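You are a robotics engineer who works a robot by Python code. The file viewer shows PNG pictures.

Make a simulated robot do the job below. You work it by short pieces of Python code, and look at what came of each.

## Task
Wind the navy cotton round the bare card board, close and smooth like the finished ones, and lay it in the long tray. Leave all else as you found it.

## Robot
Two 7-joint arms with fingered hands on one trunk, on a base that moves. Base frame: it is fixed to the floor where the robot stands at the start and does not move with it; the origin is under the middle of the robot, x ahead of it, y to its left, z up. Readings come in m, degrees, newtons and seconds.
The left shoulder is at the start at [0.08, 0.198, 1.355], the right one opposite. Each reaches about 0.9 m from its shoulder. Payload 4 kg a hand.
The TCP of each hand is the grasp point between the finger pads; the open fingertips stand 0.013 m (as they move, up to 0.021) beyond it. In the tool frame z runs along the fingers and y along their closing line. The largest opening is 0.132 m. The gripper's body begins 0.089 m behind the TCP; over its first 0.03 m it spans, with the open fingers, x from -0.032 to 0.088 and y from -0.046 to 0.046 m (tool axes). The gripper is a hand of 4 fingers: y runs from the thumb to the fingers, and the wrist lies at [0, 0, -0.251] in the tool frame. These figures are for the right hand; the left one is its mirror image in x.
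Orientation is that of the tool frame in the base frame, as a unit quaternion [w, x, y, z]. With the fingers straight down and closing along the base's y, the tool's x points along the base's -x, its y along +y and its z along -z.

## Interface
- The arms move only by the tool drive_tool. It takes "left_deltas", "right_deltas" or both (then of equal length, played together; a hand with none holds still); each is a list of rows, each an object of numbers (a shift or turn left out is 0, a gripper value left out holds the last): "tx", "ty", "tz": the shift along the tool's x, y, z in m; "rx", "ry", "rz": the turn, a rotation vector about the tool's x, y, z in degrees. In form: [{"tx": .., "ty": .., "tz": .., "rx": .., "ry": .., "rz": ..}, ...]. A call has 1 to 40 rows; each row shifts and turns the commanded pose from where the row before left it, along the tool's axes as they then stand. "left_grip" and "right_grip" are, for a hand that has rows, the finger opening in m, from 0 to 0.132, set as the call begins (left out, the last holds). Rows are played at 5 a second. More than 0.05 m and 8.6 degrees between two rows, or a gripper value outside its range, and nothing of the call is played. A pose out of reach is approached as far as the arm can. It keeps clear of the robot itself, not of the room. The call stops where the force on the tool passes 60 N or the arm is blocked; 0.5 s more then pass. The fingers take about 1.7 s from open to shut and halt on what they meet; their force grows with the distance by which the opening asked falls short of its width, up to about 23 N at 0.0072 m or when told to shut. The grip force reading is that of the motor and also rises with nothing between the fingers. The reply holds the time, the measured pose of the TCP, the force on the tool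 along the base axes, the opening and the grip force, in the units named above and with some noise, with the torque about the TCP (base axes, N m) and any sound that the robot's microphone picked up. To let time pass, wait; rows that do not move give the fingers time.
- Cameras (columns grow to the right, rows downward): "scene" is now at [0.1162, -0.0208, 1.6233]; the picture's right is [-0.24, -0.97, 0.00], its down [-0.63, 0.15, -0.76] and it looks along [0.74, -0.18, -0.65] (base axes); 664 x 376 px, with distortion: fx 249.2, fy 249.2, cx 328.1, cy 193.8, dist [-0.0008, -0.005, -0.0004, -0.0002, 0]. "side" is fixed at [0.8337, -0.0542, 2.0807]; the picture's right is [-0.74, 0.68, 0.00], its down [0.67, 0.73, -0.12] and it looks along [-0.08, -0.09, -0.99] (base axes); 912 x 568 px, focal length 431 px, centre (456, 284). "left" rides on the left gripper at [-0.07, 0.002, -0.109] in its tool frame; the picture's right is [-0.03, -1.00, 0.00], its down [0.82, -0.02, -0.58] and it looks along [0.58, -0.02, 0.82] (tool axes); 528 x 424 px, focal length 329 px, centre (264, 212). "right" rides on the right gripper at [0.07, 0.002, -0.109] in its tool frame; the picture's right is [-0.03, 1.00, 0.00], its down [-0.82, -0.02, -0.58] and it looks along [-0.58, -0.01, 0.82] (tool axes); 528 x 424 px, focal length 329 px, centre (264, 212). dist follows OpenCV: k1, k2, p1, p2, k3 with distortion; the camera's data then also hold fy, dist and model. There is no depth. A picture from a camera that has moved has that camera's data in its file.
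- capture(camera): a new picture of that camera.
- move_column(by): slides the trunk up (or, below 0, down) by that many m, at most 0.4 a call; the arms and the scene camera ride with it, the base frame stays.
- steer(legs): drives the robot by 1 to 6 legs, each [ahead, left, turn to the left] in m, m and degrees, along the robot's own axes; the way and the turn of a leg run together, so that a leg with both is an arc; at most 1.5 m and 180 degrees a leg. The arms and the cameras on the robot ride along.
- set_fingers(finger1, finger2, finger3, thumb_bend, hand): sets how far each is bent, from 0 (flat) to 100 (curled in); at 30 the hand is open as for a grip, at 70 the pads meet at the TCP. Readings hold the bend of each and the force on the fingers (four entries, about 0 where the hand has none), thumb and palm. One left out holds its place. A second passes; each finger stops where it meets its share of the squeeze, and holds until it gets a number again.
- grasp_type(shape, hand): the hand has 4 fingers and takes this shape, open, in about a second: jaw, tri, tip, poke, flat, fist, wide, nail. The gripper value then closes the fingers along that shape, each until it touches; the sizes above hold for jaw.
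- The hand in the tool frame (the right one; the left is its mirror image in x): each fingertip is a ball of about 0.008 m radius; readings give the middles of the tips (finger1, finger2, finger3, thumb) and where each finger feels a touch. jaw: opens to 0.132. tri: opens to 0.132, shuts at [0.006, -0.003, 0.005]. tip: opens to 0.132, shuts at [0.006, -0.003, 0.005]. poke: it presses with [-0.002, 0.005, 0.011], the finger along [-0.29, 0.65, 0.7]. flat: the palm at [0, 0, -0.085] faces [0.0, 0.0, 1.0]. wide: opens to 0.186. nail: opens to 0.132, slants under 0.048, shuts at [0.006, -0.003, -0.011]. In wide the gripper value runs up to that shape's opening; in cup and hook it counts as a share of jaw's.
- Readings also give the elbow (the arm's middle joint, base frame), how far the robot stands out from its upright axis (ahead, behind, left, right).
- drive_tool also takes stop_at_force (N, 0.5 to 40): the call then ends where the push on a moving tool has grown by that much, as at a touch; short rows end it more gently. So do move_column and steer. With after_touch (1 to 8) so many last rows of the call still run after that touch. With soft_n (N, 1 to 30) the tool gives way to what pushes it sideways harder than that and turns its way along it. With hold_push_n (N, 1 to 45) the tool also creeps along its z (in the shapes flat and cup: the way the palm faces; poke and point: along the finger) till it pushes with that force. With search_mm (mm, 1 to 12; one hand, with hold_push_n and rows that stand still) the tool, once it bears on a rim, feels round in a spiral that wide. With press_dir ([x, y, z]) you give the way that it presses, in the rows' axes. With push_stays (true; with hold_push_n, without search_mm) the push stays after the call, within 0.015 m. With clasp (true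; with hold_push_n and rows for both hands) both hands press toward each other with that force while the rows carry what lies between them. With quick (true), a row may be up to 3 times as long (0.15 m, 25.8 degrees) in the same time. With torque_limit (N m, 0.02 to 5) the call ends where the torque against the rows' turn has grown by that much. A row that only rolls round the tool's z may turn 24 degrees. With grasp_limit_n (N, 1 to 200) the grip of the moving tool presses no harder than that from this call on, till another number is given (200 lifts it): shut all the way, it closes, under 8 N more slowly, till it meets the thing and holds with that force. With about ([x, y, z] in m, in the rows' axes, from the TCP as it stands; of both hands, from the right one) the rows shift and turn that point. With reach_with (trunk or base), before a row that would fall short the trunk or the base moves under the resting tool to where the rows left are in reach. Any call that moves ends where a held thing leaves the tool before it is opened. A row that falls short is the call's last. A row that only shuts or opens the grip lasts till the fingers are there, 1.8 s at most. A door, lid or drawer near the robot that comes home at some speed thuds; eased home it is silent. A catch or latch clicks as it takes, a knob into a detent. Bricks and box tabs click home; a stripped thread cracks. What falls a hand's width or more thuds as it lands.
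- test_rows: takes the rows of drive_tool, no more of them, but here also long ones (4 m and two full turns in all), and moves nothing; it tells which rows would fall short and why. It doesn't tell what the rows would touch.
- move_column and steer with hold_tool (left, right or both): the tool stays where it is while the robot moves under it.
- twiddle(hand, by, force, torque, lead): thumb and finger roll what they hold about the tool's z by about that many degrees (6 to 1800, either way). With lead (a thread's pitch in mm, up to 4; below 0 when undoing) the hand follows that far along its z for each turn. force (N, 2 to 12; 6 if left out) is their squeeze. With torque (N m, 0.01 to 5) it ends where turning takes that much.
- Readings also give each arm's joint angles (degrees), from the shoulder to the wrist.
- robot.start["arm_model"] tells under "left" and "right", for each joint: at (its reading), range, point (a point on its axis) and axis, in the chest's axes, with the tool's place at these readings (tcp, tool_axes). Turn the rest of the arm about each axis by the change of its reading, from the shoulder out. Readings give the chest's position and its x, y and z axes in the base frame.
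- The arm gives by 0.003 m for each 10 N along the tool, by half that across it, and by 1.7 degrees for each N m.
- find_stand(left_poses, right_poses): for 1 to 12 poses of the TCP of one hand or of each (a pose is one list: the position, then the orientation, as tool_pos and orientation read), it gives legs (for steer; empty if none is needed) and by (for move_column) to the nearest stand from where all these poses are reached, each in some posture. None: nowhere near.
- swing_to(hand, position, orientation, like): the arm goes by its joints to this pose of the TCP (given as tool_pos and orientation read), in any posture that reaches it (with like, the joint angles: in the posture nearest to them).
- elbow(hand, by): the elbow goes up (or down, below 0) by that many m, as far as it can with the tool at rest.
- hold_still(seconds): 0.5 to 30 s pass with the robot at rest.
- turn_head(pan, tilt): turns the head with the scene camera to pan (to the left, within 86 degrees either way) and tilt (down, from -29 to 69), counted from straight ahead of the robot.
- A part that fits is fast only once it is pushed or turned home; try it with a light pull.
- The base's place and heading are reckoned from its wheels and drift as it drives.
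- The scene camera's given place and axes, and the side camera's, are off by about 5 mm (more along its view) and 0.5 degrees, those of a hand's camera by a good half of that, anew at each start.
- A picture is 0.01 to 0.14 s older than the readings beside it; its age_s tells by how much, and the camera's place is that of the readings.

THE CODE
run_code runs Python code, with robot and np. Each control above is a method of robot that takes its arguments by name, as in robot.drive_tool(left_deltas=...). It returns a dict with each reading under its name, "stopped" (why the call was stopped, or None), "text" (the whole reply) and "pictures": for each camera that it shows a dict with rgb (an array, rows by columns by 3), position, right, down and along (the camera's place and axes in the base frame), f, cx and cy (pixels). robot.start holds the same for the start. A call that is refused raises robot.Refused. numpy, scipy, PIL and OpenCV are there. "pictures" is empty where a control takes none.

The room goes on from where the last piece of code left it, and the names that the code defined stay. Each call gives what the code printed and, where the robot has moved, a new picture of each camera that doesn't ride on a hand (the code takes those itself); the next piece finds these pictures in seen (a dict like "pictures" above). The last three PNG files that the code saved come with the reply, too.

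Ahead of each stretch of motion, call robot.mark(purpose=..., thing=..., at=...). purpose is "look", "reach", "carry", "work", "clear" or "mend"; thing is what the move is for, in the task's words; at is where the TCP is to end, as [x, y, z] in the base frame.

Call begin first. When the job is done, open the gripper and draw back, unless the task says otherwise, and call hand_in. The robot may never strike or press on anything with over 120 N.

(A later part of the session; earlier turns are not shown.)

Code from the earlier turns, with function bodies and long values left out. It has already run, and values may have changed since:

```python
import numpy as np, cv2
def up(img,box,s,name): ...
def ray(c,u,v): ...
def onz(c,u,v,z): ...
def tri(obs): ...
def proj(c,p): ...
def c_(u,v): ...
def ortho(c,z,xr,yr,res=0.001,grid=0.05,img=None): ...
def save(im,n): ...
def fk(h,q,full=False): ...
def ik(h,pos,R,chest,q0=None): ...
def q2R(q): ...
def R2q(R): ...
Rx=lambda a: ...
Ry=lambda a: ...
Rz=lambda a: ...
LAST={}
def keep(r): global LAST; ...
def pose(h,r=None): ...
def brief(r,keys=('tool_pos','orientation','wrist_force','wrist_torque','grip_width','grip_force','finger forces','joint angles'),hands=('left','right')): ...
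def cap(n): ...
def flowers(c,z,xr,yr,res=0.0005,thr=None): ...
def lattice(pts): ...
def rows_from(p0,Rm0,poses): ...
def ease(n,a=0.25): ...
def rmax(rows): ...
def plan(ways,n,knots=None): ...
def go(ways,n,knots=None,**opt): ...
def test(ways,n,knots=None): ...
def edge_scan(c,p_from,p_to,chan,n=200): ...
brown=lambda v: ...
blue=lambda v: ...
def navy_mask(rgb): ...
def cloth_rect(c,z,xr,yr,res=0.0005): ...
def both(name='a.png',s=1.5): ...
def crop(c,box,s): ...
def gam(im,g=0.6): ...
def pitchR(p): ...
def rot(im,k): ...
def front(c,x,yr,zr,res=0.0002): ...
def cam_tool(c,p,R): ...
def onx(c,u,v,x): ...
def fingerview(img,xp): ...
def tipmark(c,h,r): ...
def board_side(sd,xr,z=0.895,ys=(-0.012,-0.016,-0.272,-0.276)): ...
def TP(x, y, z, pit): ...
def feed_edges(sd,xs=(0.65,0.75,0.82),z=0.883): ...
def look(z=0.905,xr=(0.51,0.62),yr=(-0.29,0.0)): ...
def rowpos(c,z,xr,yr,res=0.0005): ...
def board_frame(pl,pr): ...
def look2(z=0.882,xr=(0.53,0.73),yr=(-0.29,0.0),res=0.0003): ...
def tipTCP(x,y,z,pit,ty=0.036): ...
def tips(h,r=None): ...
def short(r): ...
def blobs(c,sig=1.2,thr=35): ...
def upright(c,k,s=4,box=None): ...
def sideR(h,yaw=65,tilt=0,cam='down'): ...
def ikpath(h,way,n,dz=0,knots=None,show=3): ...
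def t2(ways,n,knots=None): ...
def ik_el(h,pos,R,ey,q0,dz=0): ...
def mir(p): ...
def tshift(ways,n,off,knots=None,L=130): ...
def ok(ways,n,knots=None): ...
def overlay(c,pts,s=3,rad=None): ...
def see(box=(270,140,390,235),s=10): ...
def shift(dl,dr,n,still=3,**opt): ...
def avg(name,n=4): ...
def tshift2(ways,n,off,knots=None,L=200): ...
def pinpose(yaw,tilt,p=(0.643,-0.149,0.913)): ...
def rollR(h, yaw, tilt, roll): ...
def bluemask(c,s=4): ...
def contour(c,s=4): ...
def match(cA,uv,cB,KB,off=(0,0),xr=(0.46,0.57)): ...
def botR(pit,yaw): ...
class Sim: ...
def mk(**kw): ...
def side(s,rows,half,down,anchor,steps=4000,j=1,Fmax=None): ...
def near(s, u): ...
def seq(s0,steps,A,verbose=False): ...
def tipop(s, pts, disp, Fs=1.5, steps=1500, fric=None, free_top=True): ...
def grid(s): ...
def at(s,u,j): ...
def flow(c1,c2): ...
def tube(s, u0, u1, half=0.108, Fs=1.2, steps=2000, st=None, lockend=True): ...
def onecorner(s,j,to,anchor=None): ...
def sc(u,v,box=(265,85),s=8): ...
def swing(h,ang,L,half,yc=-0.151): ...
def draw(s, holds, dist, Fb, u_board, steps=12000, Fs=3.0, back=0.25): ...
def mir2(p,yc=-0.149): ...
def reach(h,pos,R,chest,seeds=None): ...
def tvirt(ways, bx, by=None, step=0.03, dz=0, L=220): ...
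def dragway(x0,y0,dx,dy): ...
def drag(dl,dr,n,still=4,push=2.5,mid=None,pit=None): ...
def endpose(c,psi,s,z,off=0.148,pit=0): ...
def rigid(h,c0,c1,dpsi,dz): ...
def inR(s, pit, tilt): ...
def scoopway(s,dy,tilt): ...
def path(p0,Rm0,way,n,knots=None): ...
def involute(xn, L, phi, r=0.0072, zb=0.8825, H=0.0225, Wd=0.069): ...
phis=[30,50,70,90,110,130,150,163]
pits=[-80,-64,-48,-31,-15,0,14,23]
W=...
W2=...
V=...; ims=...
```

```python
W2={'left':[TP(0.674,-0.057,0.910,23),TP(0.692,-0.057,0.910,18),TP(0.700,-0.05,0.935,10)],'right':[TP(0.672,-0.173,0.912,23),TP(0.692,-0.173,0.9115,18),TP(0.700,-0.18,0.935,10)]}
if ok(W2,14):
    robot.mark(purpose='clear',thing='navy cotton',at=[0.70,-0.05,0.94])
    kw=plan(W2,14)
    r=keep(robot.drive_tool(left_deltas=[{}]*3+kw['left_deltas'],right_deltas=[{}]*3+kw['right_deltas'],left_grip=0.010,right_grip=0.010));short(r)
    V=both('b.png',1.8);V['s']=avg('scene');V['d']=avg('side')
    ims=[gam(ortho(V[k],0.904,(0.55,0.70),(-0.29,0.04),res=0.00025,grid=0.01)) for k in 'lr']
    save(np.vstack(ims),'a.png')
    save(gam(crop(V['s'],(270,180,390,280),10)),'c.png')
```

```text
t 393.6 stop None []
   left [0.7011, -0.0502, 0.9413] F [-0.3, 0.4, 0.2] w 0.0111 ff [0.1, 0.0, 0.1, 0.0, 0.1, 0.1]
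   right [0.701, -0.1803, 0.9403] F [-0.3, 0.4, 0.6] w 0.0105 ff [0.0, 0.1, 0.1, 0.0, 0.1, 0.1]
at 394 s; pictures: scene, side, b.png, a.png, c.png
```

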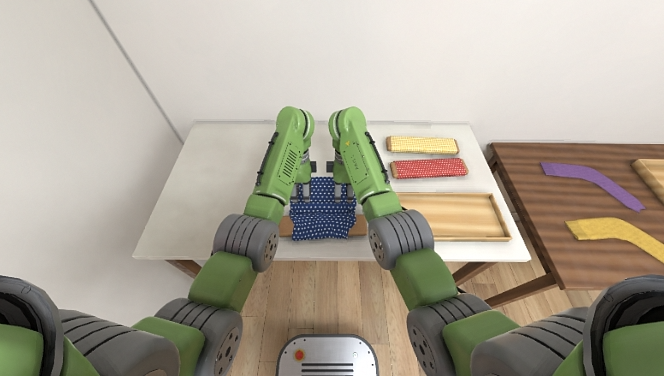

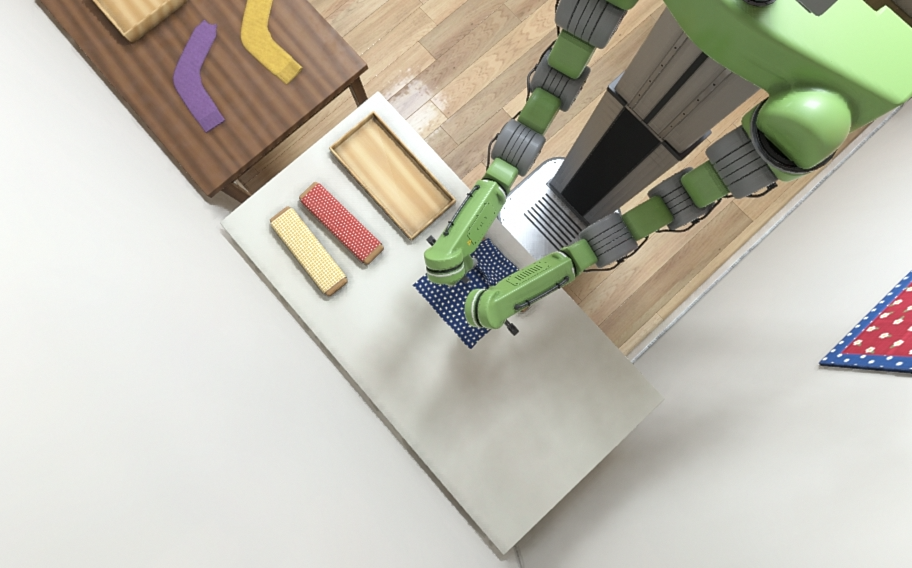

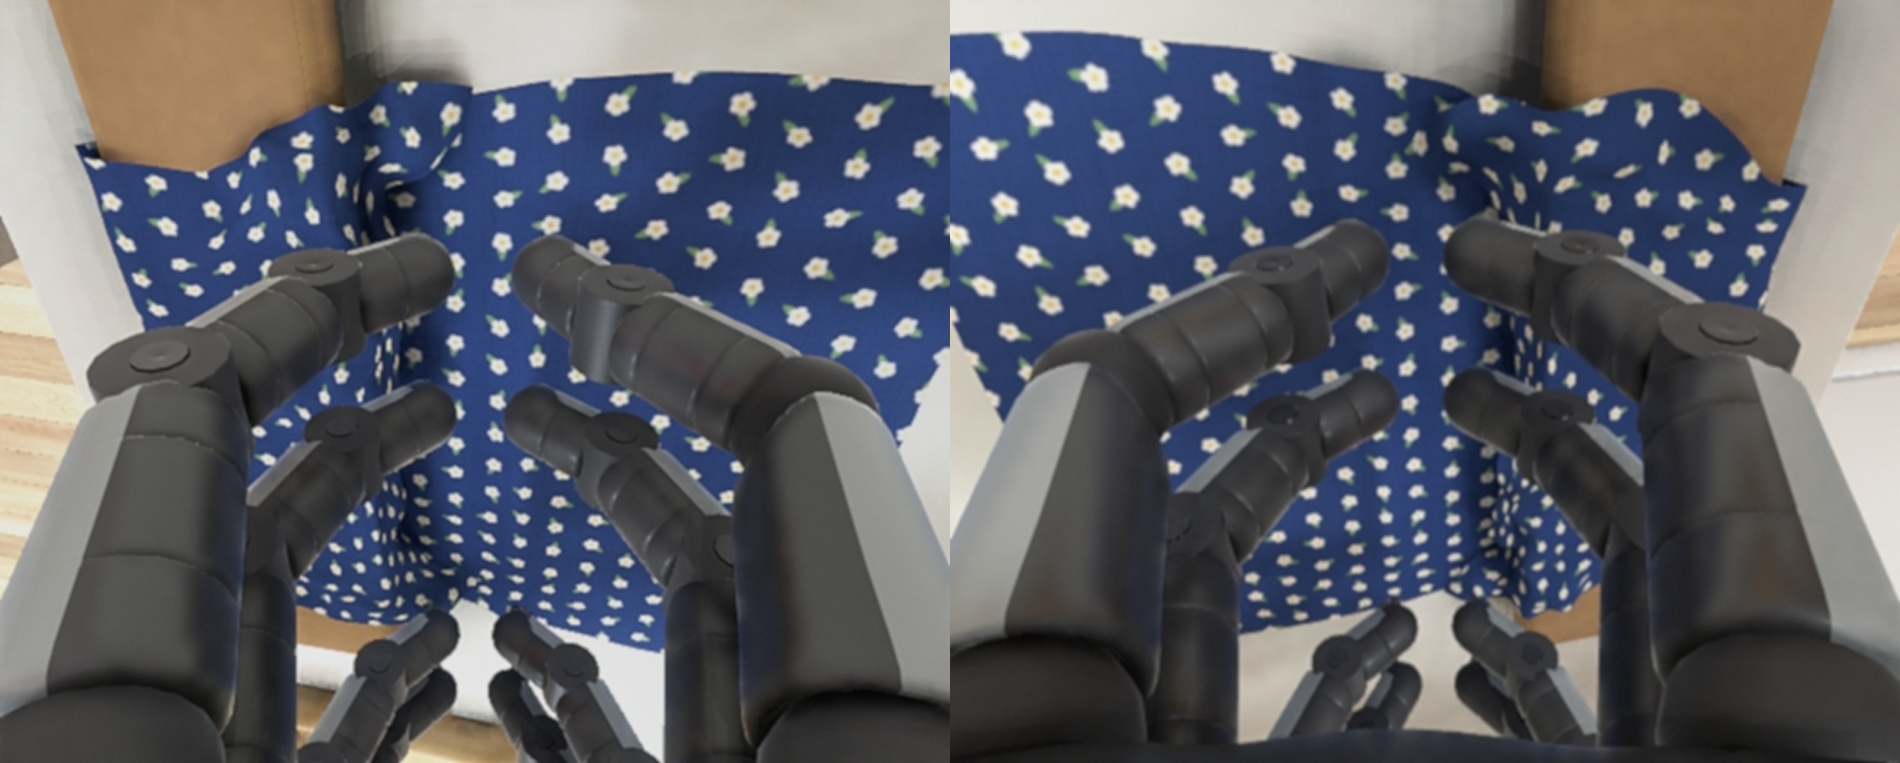

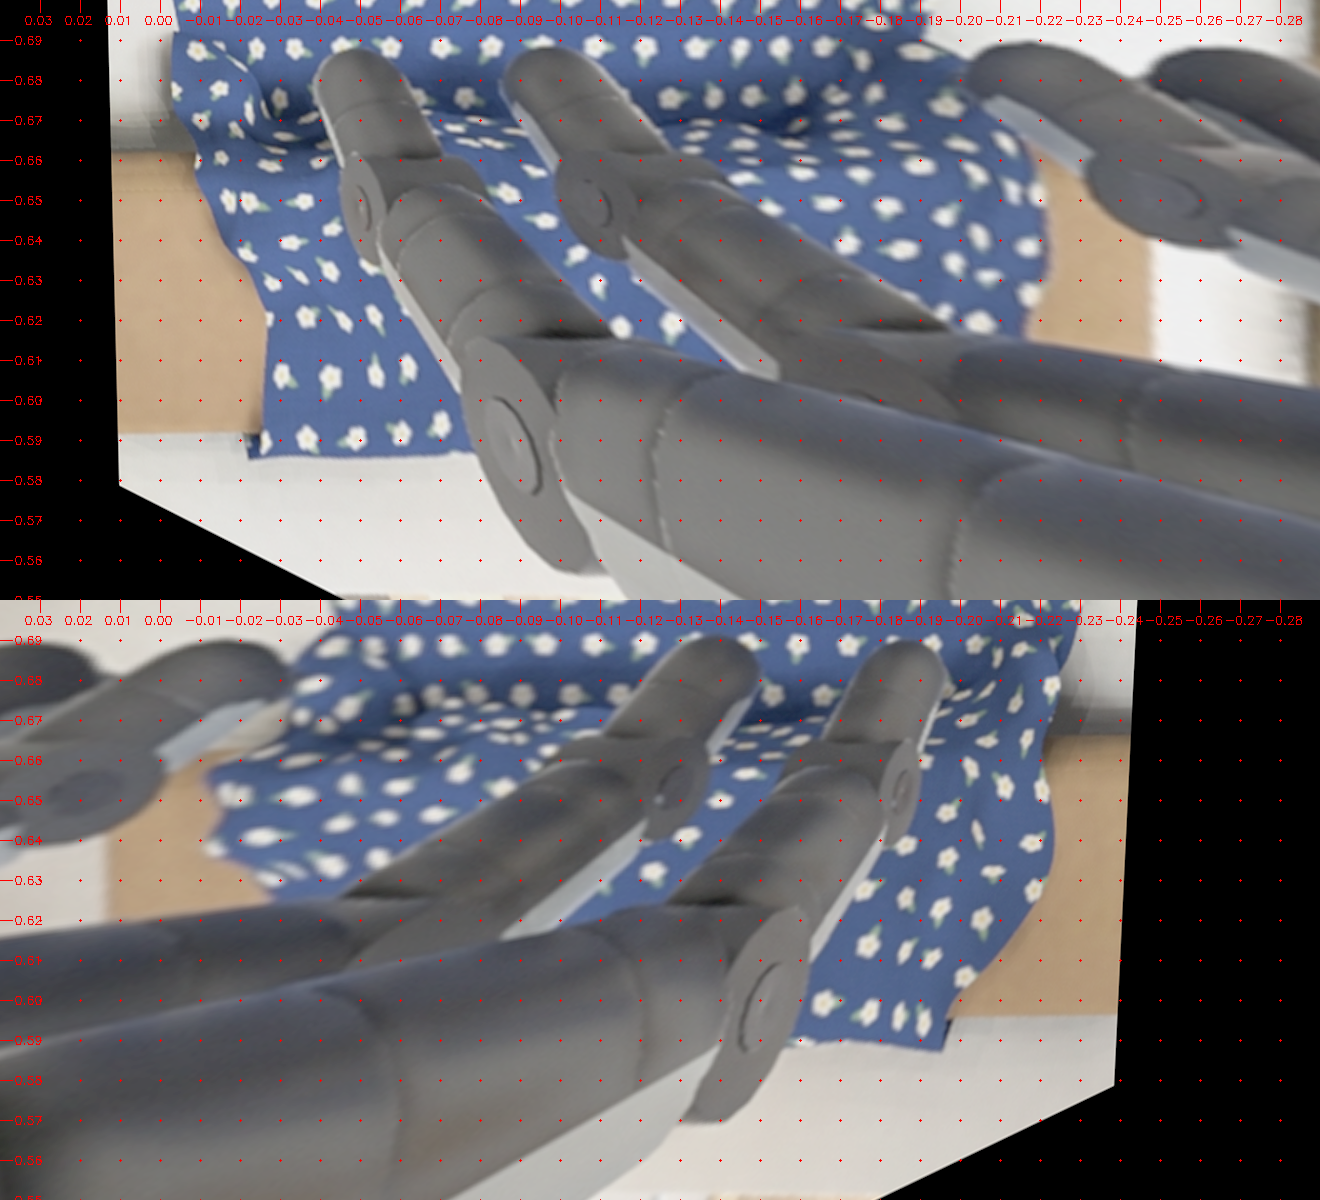

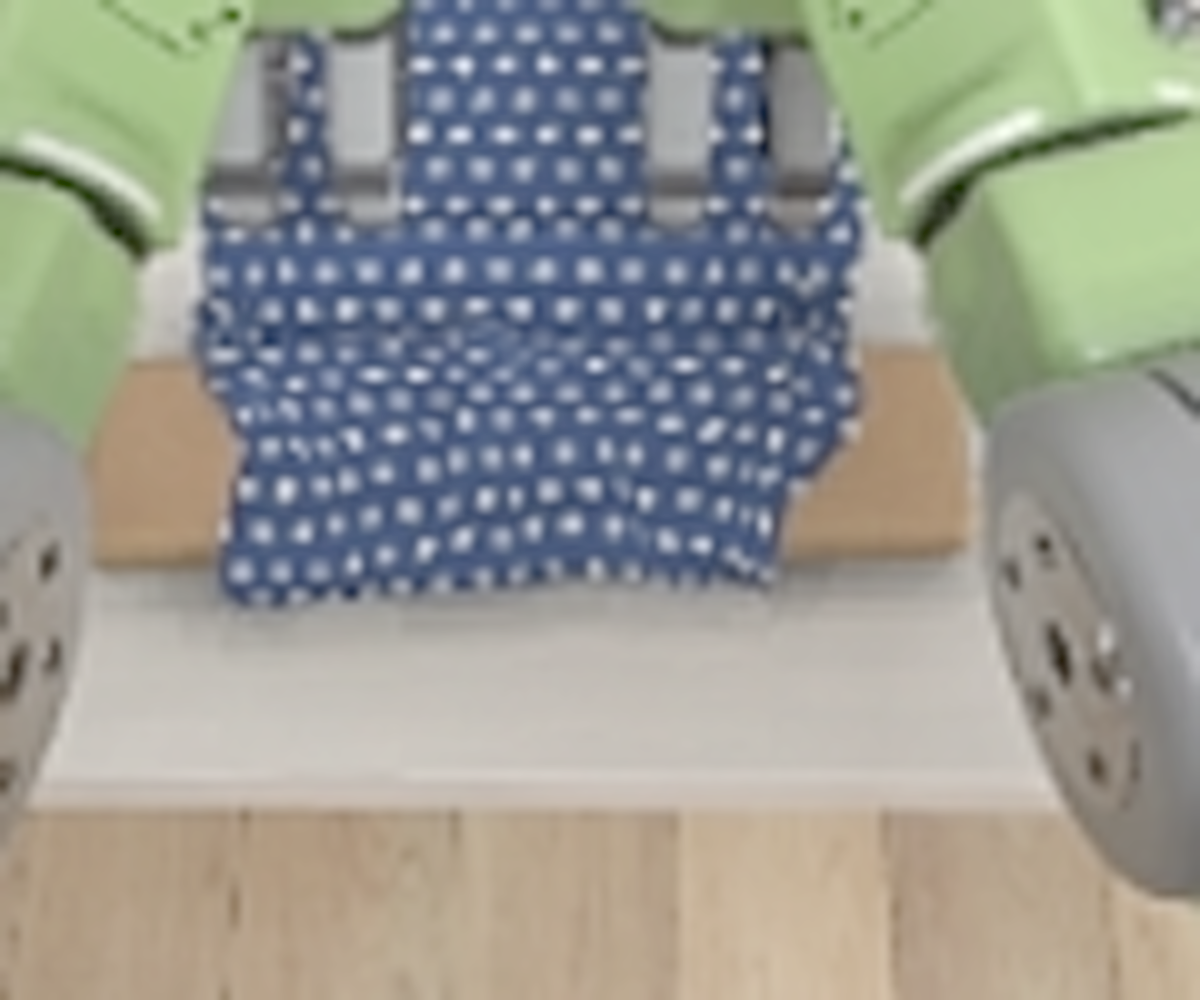

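```python
BW,BH,BR=0.069,0.021,0.0065
def axis_path(xc,th,a=0.0125,t0=0.0015,t1=0.003,t2=0.0035,slip=0.0):
    # place of the fingertip axis (a from the trailing edge) while the board rolls forward by th degrees
    T=np.radians(th);c,s=np.cos(T),np.sin(T);rot=lambda v:np.array([v[0]*c+v[1]*s,-v[0]*s+v[1]*c])
    u=BW/2-BR;e=BH/2-BR;L=u+BW/2-a;t=np.interp(th,[0,60,90,180],[t0,t0,t1,t2])
    if th<=90: C=np.array([xc+u+(BR+0.001)*T,0.881+t+BR]);v=(-L,e)
    else: C=np.array([xc+u+2*e+(BR+0.001)*T,0.881+t+BR]);v=(-L,-e)
    return C+rot(v)-[slip*th/180,0]
TY=0.043
def clasp_pose(s,x,y,z,pit,ty=None):   # rear inner tip centre at x,y,z
    R=pitchR(pit);return (np.array([x,y+s*0.018,z])-R@np.array([0,ty or TY,0.005]),R)
ths=[0,20,40,60,80,100,120,140,160,180];pts=[-62,-55,-45,-28,-10,10,26,18,2,-15]
for th in ths: print(th,np.round(axis_path(0.624,th),4))
for bx in (0.22,0.26,0.30):
  for xc in (0.624,0.714):
    W={}
    for h,s in (('left',1),('right',-1)):
        y=-0.116+s*0.147
        W[h]=[((bx+0.50,-0.116+s*0.12,0.97),pitchR(0)),clasp_pose(s,xc-0.022,y,0.93,-50)]+[clasp_pose(s,axis_path(xc,th)[0],y,axis_path(xc,th)[1],p) for th,p in zip(ths,pts)]
    print(xc,end=' ');tvirt(W,bx)
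```

```text
0 [0.602 0.893]
20 [0.609  0.9099]
40 [0.6215 0.9242]
60 [0.6383 0.9343]
80 [0.6577 0.9399]
100 [0.6778 0.9405]
120 [0.6972 0.936 ]
140 [0.7141 0.926 ]
160 [0.7266 0.9117]
180 [0.7336 0.895 ]
0.624 0.22 OK
0.714 0.22 ['left hand would fall short: row 9, 10 (row 9: the arm is stretched; short by 0.006 m and 4.0 degrees; another posture of the arm reaches the last pose; with reach_with the robot looks for a place from which the rows are ', 'right hand would fall short: row 9, 10 (row 9: the arm is stretched; short by 0.007 m and 4.0 degrees; another posture of the arm reaches the last pose; with reach_with the robot looks for a place from which the rows are']
0.624 0.26 OK
0.714 0.26 OK
0.624 0.3 OK
0.714 0.3 OK
at 394 s; pictures: scene, side
```

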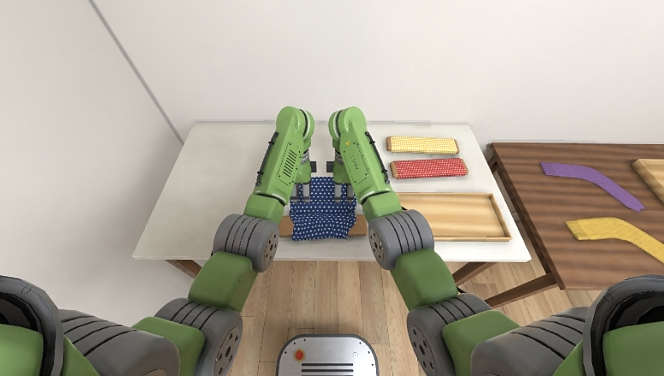

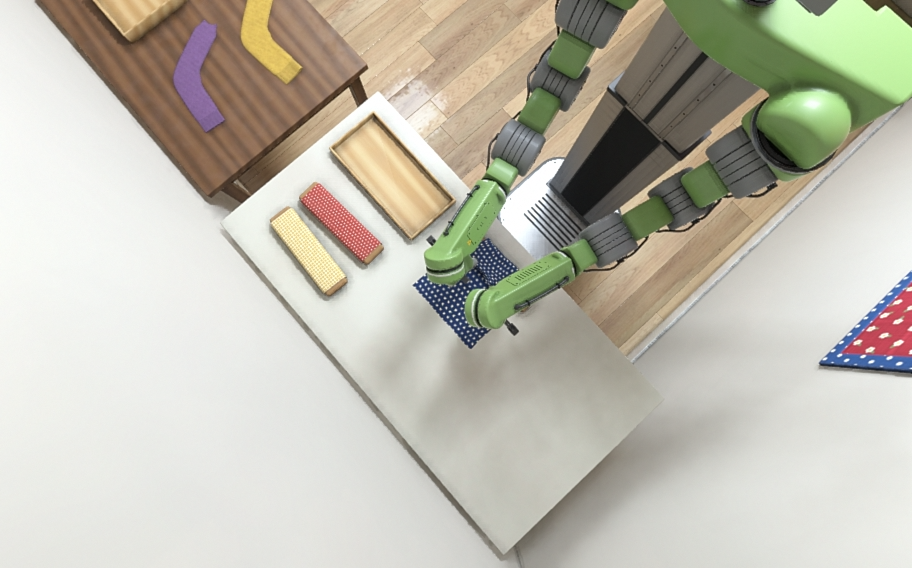

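```python
robot.mark(purpose='reach',thing='card board',at=[0.615,0.053,0.935])
r=keep(robot.steer(legs=[[0.135,0.008,0]],hold_tool='both'));brief(r)
W={}
for h,s,x,y in (('left',1,0.598,0.023+0.016),('right',-1,0.603,-0.255-0.016)):
    p,R=pose(h)
    W[h]=[((0.675,p[1]+s*0.05,0.972),pitchR(-18)),clasp_pose(s,x,y,0.918,-60)]
if ok(W,18):
    r=go(W,18,left_grip=0.07,right_grip=0.07);brief(r)
    print(np.round(tips('left'),4),np.round(tips('right'),4),r['left_fingertips'],r['right_fingertips'])
    V=both('b.png',1.8);V['s']=avg('scene');V['d']=avg('side')
    save(gam(crop(V['s'],(255,200,405,310),8)),'c.png')
    save(gam(ortho(V['d'],0.897,(0.54,0.86),(-0.33,0.08),res=0.0004,grid=0.02)),'a.png')
```

```text
t 396.7 stopped None base [0.2786, -0.1204, -0.1] chest [0.282, -0.1208, 1.3517] out [0.526, 0.275, 0.288, 0.288]
  left {'tool_pos': [0.6963, -0.0493, 0.9422], 'orientation': [-0.061, -0.702, 0.706, 0.063], 'wrist_force': [0.6, -0.7, -0.4], 'wrist_torque': [0.0, 0.03, -0.02], 'grip_width': 0.0111, 'grip_force': 0.0, 'finger forces': [0.0, 0.0, 0.0, 0.1, 0.1, 0.0], 'joint angles': [-18.6, -21.9, 78.8, 50.2, 114.2, 158.3, -49.5]}
  right {'tool_pos': [0.6967, -0.1801, 0.9404], 'orientation': [-0.062, -0.7, 0.709, 0.063], 'wrist_force': [0.7, -1.2, 0.4], 'wrist_torque': [0.03, 0.01, 0.01], 'grip_width': 0.0105, 'grip_force': 0.1, 'finger forces': [0.1, 0.0, 0.0, 0.1, 0.1, 0.0], 'joint angles': [-20.0, -21.4, 79.9, 47.4, 118.1, 154.8, -43.7]}
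t 401.6 stopped None base [0.2784, -0.1203, -0.2] chest [0.2766, -0.1219, 1.3501] out [0.379, 0.275, 0.381, 0.402]
  left {'tool_pos': [0.6152, 0.0565, 0.958], 'orientation': [0.356, -0.608, 0.614, -0.356], 'wrist_force': [-0.1, -0.2, 0.4], 'wrist_torque': [0.0, 0.0, 0.03], 'grip_width': 0.0691, 'grip_force': 0.0, 'finger forces': [0.1, 0.1, 0.1, 0.0, 0.0, 0.0], 'joint angles': [-26.8, -63.4, 12.4, 136.7, 127.7, 41.6, 38.6]}
  right {'tool_pos': [0.619, -0.2901, 0.9577], 'orientation': [0.355, -0.609, 0.617, -0.351], 'wrist_force': [-0.6, 1.1, 0.1], 'wrist_torque': [-0.01, -0.03, 0.0], 'grip_width': 0.0699, 'grip_force': 0.1, 'finger forces': [0.1, 0.0, 0.1, 0.0, 0.0, 0.0], 'joint angles': [-32.5, -65.7, 19.5, 132.7, 122.2, 47.1, 43.9]}
[[0.5992 0.0743 0.9192]
 [0.5988 0.0391 0.9183]
 [0.6407 0.0376 0.9928]
 [0.6418 0.0755 0.9928]] [[ 0.6016 -0.3082  0.9185]
 [ 0.6016 -0.2712  0.9181]
 [ 0.6452 -0.2721  0.9922]
 [ 0.6452 -0.3091  0.9915]] [[-0.0175, 0.0418, 0.0051], [0.0177, 0.0425, 0.0054], [0.0186, -0.043, 0.0051], [-0.0193, -0.0433, 0.0059]] [[0.0186, 0.0424, 0.0046], [-0.0184, 0.0432, 0.0048], [-0.0185, -0.0428, 0.0053], [0.0185, -0.0426, 0.0057]]
at 402 s; pictures: scene, side, b.png, c.png, a.png
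```

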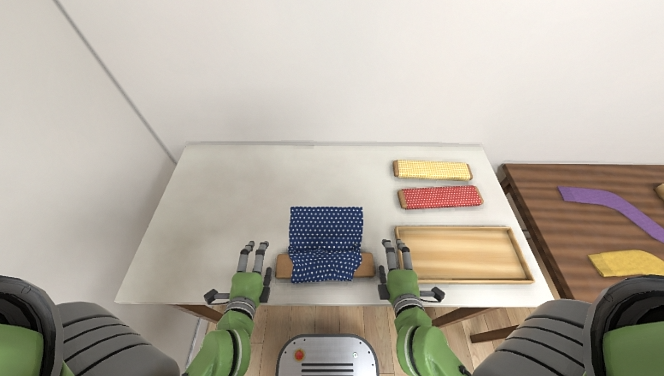

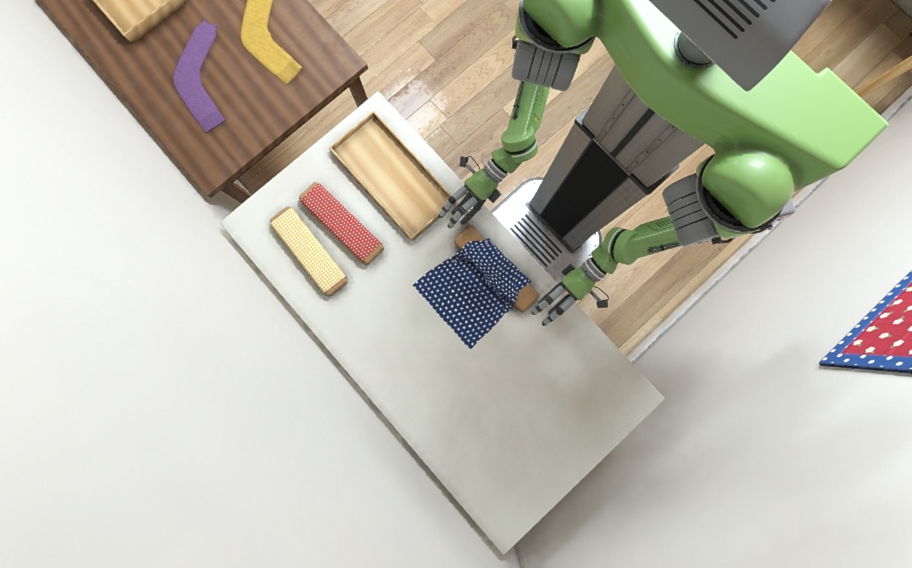

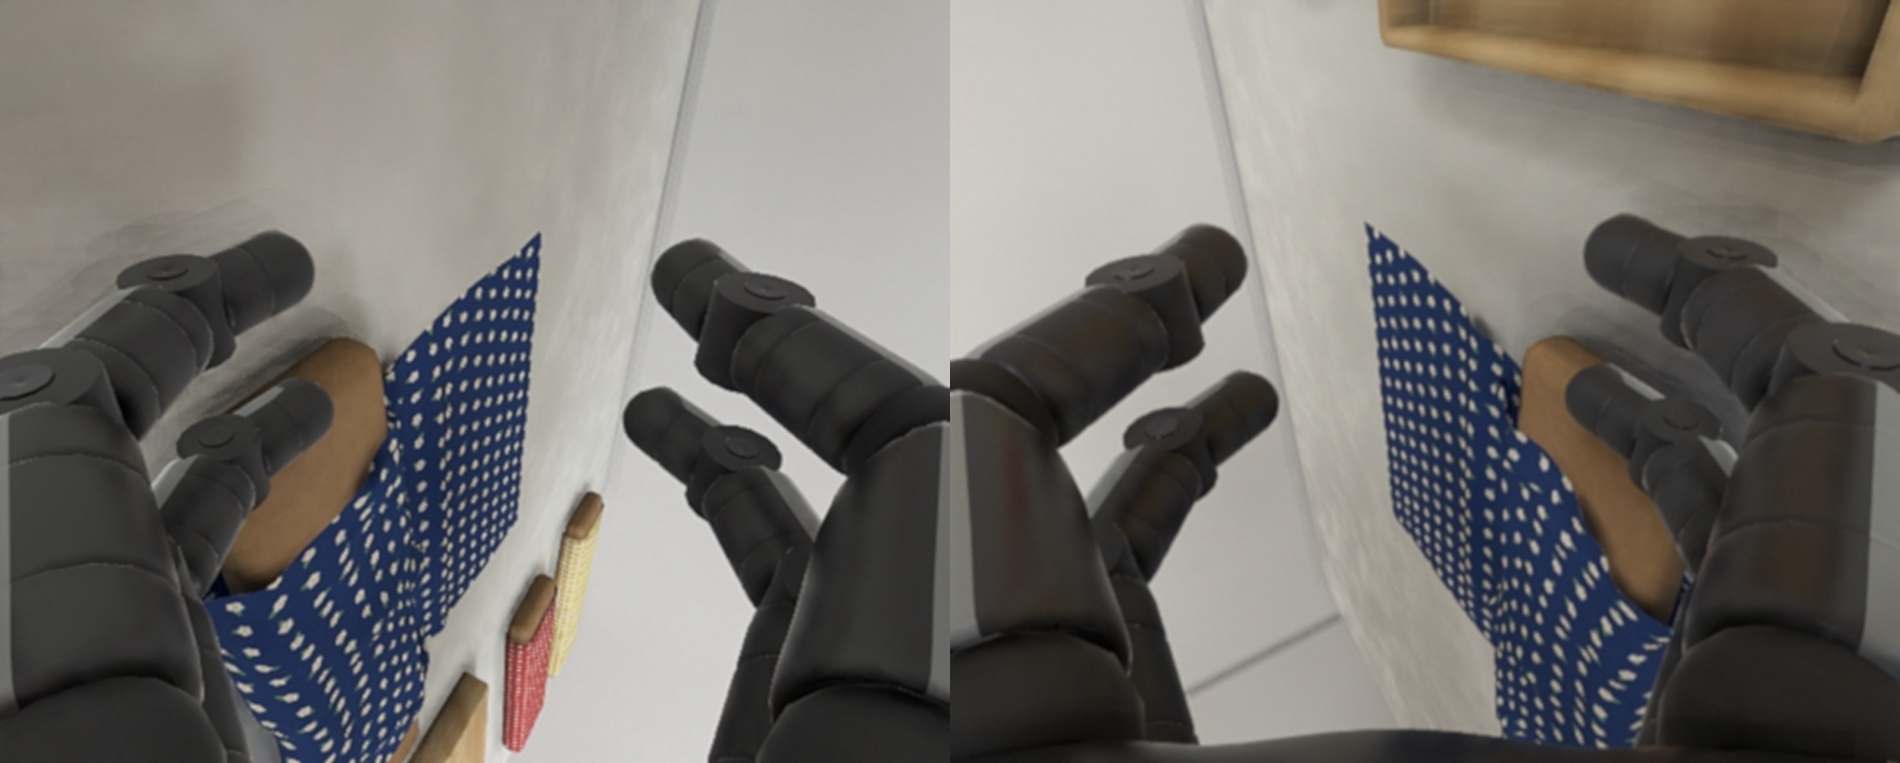

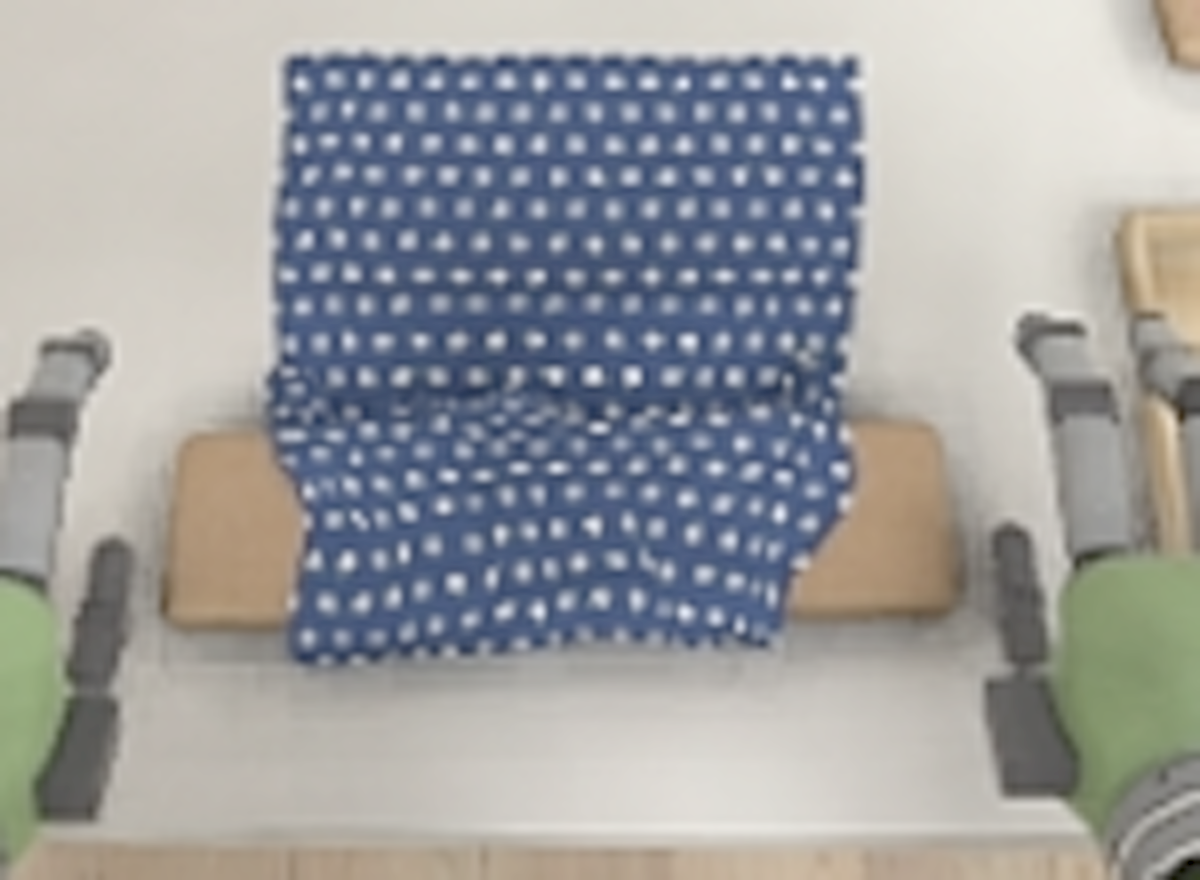

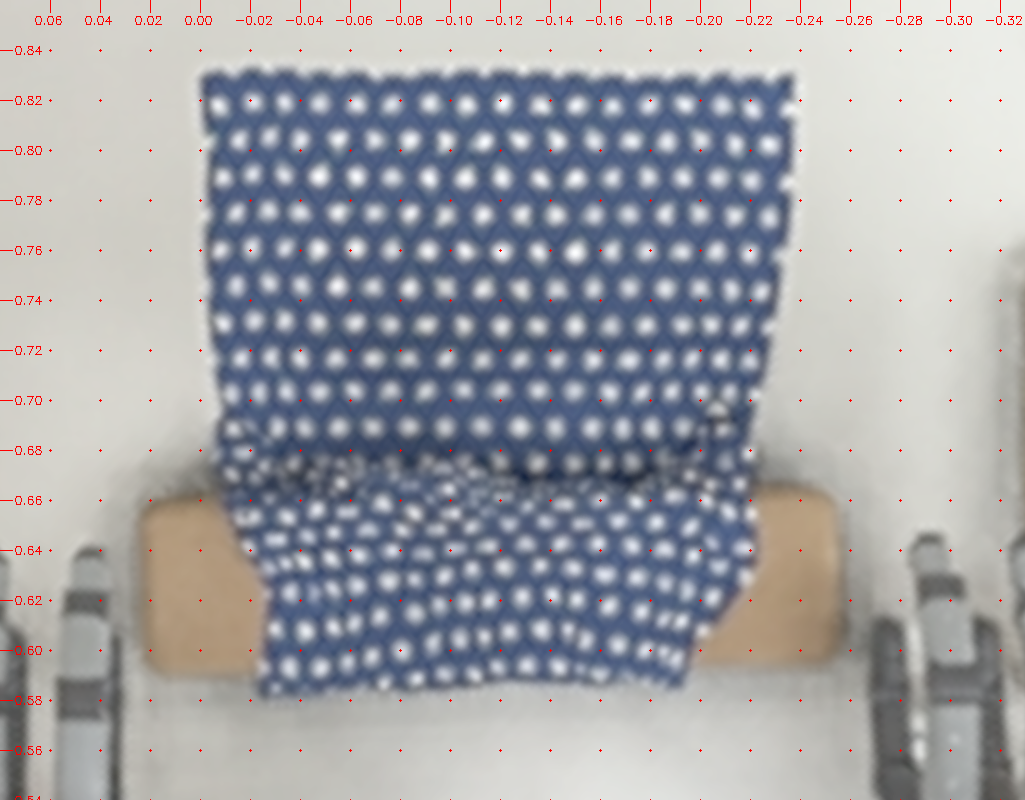

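```python
from scipy.spatial import ConvexHull
def boardpts(c,yaw,th=0,L=0.278,Wd=0.069,H=0.021,r=0.0065,ends=(1,-1),roll=0):
    sp=np.array([[np.cos(a)*np.cos(b),np.sin(a)*np.cos(b),np.sin(b)] for a in np.linspace(0,2*np.pi,24,endpoint=False) for b in np.linspace(-1.57,1.57,13)])*r
    P=np.concatenate([sp+[sx*(Wd/2-r),sy*(L/2-r),sz*(H/2-r)] for sx in (1,-1) for sy in ends for sz in (1,-1)])
    return P@(Rz(yaw)@Rx(roll)@Ry(th)).T+np.array(c)
def drawhull(c,P,s=2.5,im=None,col=(0,255,0)):
    uv=proj(c,P);hl=uv[ConvexHull(uv).vertices]
    if im is None: im=np.ascontiguousarray(gam(cv2.resize(c['rgb'],None,fx=s,fy=s,interpolation=cv2.INTER_CUBIC)))
    cv2.polylines(im,[np.round((hl+0.5)*s-0.5).astype(np.int32)],True,col,1,cv2.LINE_AA);return im
def showboard(V,c,yaw,th=0,s=2.5,name='a.png',box=None,**k):
    P=boardpts(c,yaw,th,**k)
    ims=[drawhull(V[q],P,s) for q in 'lr']
    if box: ims=[im[int(b[1]*s):int(b[3]*s),int(b[0]*s):int(b[2]*s)] for im,b in zip(ims,box)]
    save(np.hstack(ims),name)
showboard(V,(0.619,-0.116,0.893),1.1,s=4,box=[(70,110,320,400),(210,110,460,400)])
im=drawhull(V['s'],boardpts((0.619,-0.116,0.893),1.1),s=8)
save(im[220*8:310*8,255*8:405*8],'c.png')
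```

```text
at 402 s; pictures: a.png, c.png
```

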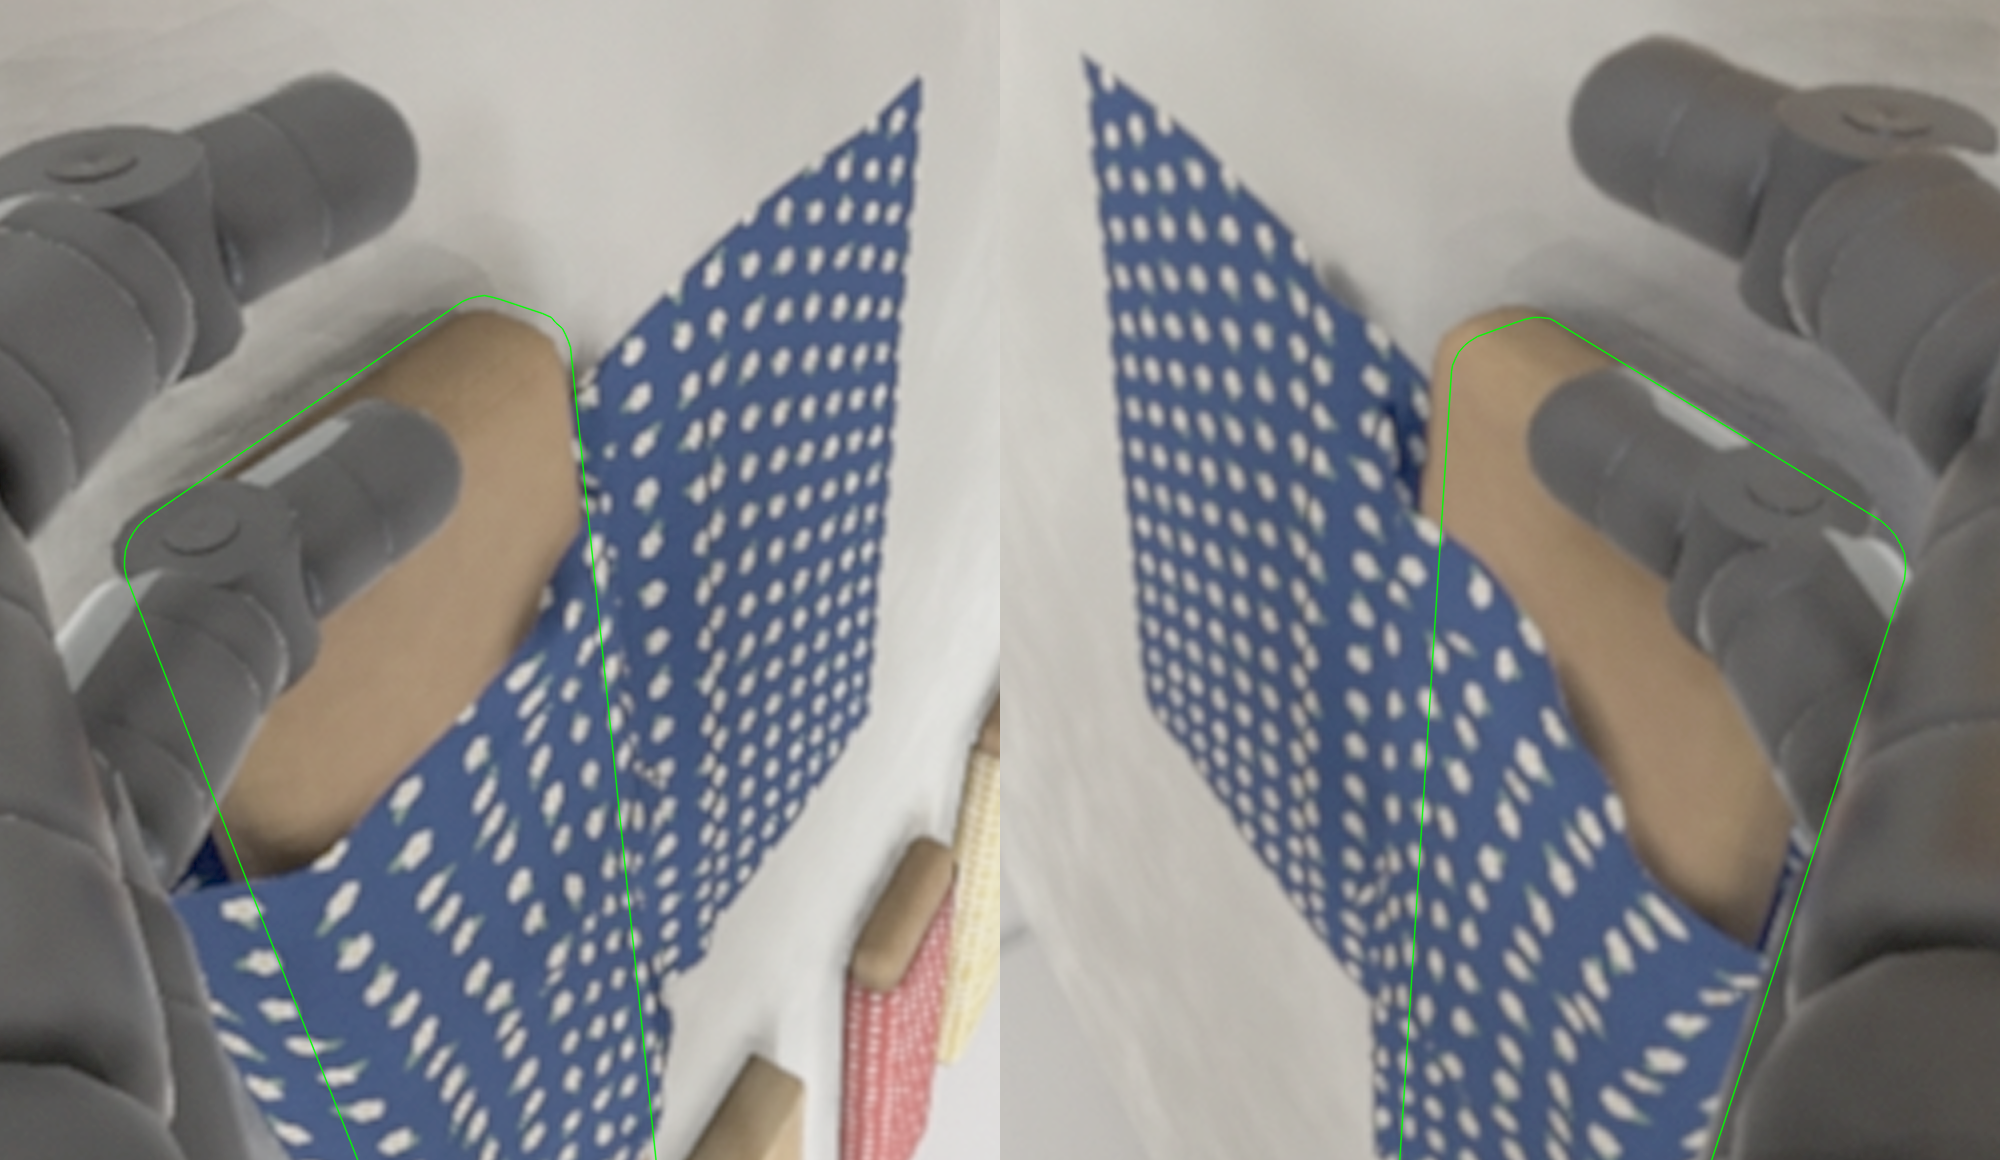

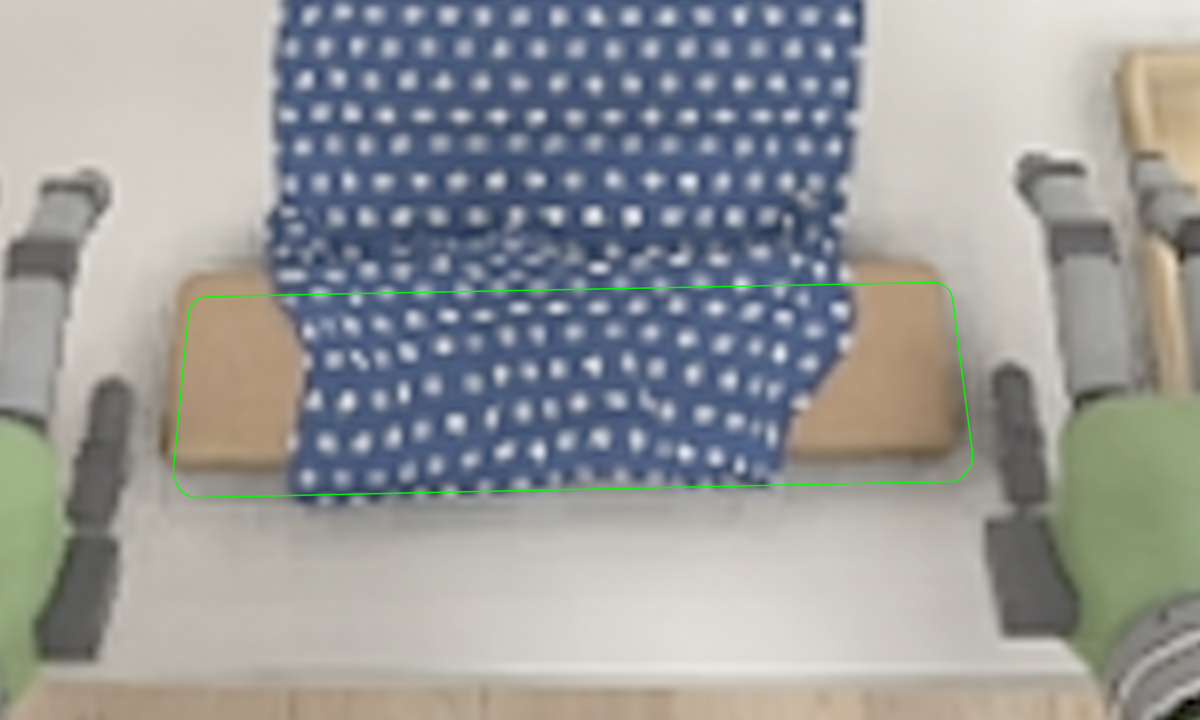

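```python
W={'left':[clasp_pose(1,0.5965,0.037,0.90,-60),clasp_pose(1,0.5965,0.034,0.8932,-60)],'right':[clasp_pose(-1,0.6018,-0.269,0.90,-60),clasp_pose(-1,0.6018,-0.266,0.8932,-60)]}
def ctip(h,r=None): return tips(h,r)[1]
if ok(W,7):
    r=go(W,7);short(r);print(np.round(ctip('left'),4),np.round(ctip('right'),4))
    try:
        r=keep(robot.drive_tool(left_deltas=[{}]*6,right_deltas=[{}]*6,clasp=True,hold_push_n=3.5));short(r);print(r['text'][:600])
    except robot.Refused as e: print('refused',e)
    print(np.round(ctip('left'),4),np.round(ctip('right'),4))
    V=both('b.png',1.8);V['s']=avg('scene');V['d']=avg('side')
    save(gam(crop(V['s'],(255,220,405,310),9)),'c.png')
    save(gam(ortho(V['d'],0.897,(0.54,0.86),(-0.33,0.08),res=0.0004,grid=0.02)),'a.png')
```

```text
t 403.4 stop None []
   left [0.6118, 0.0505, 0.9331] F [0.2, -0.2, 1.1] w 0.0691 ff [0.0, 0.0, 0.0, 0.0, 0.0, 0.1]
   right [0.6199, -0.2847, 0.9332] F [-0.9, -0.1, 0.4] w 0.0699 ff [0.1, 0.0, 0.1, 0.0, 0.1, 0.0]
[0.595  0.0335 0.8934] [ 0.6025 -0.2659  0.8936]
t 404.7 stop None []
   left [0.613, 0.0488, 0.9319] F [0.6, 2.4, 0.1] w 0.0691 ff [0.0, 3.2, 0.0, 0.0, 0.0, 0.1]
   right [0.6198, -0.2816, 0.9334] F [0.3, -2.5, 0.5] w 0.0699 ff [0.1, 3.3, 0.0, 0.0, 0.0, 0.0]
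time_s: 404.7
left_tool_pos: [0.613, 0.0488, 0.9319]
left_orientation: [0.356, -0.607, 0.619, -0.348]
left_wrist_force: [0.6, 2.4, 0.1]
left_mean force: [0.11, 1.36, -0.15]
left_wrist_torque: [0.08, 0.01, -0.04]
left_grip_width: 0.0691
left_grip_force: 0.1
left_shape: jaw
left_bend: [49.0, 49.0, 49.0, 49.0]
left_finger forces: [0.0, 3.2, 0.0, 0.0, 0.0, 0.1]
left_fingertips: [[-0.0175, 0.0418, 0.0051], [0.0177, 0.0425, 0.0054], [0.0186, -0.043, 0.0051], [-0.0193, -0.0433, 0.0059]]
left_touch: [-, [0.025, 0.0447, 0.0011], -, -]
left_joint angles: [-37.1, -62.4, 13.5, 132.2, 116.0, 49.1, 49.6]
le
[0.5961 0.032  0.8922] [ 0.6024 -0.2628  0.8938]
at 405 s; pictures: scene, side, b.png, c.png, a.png
```

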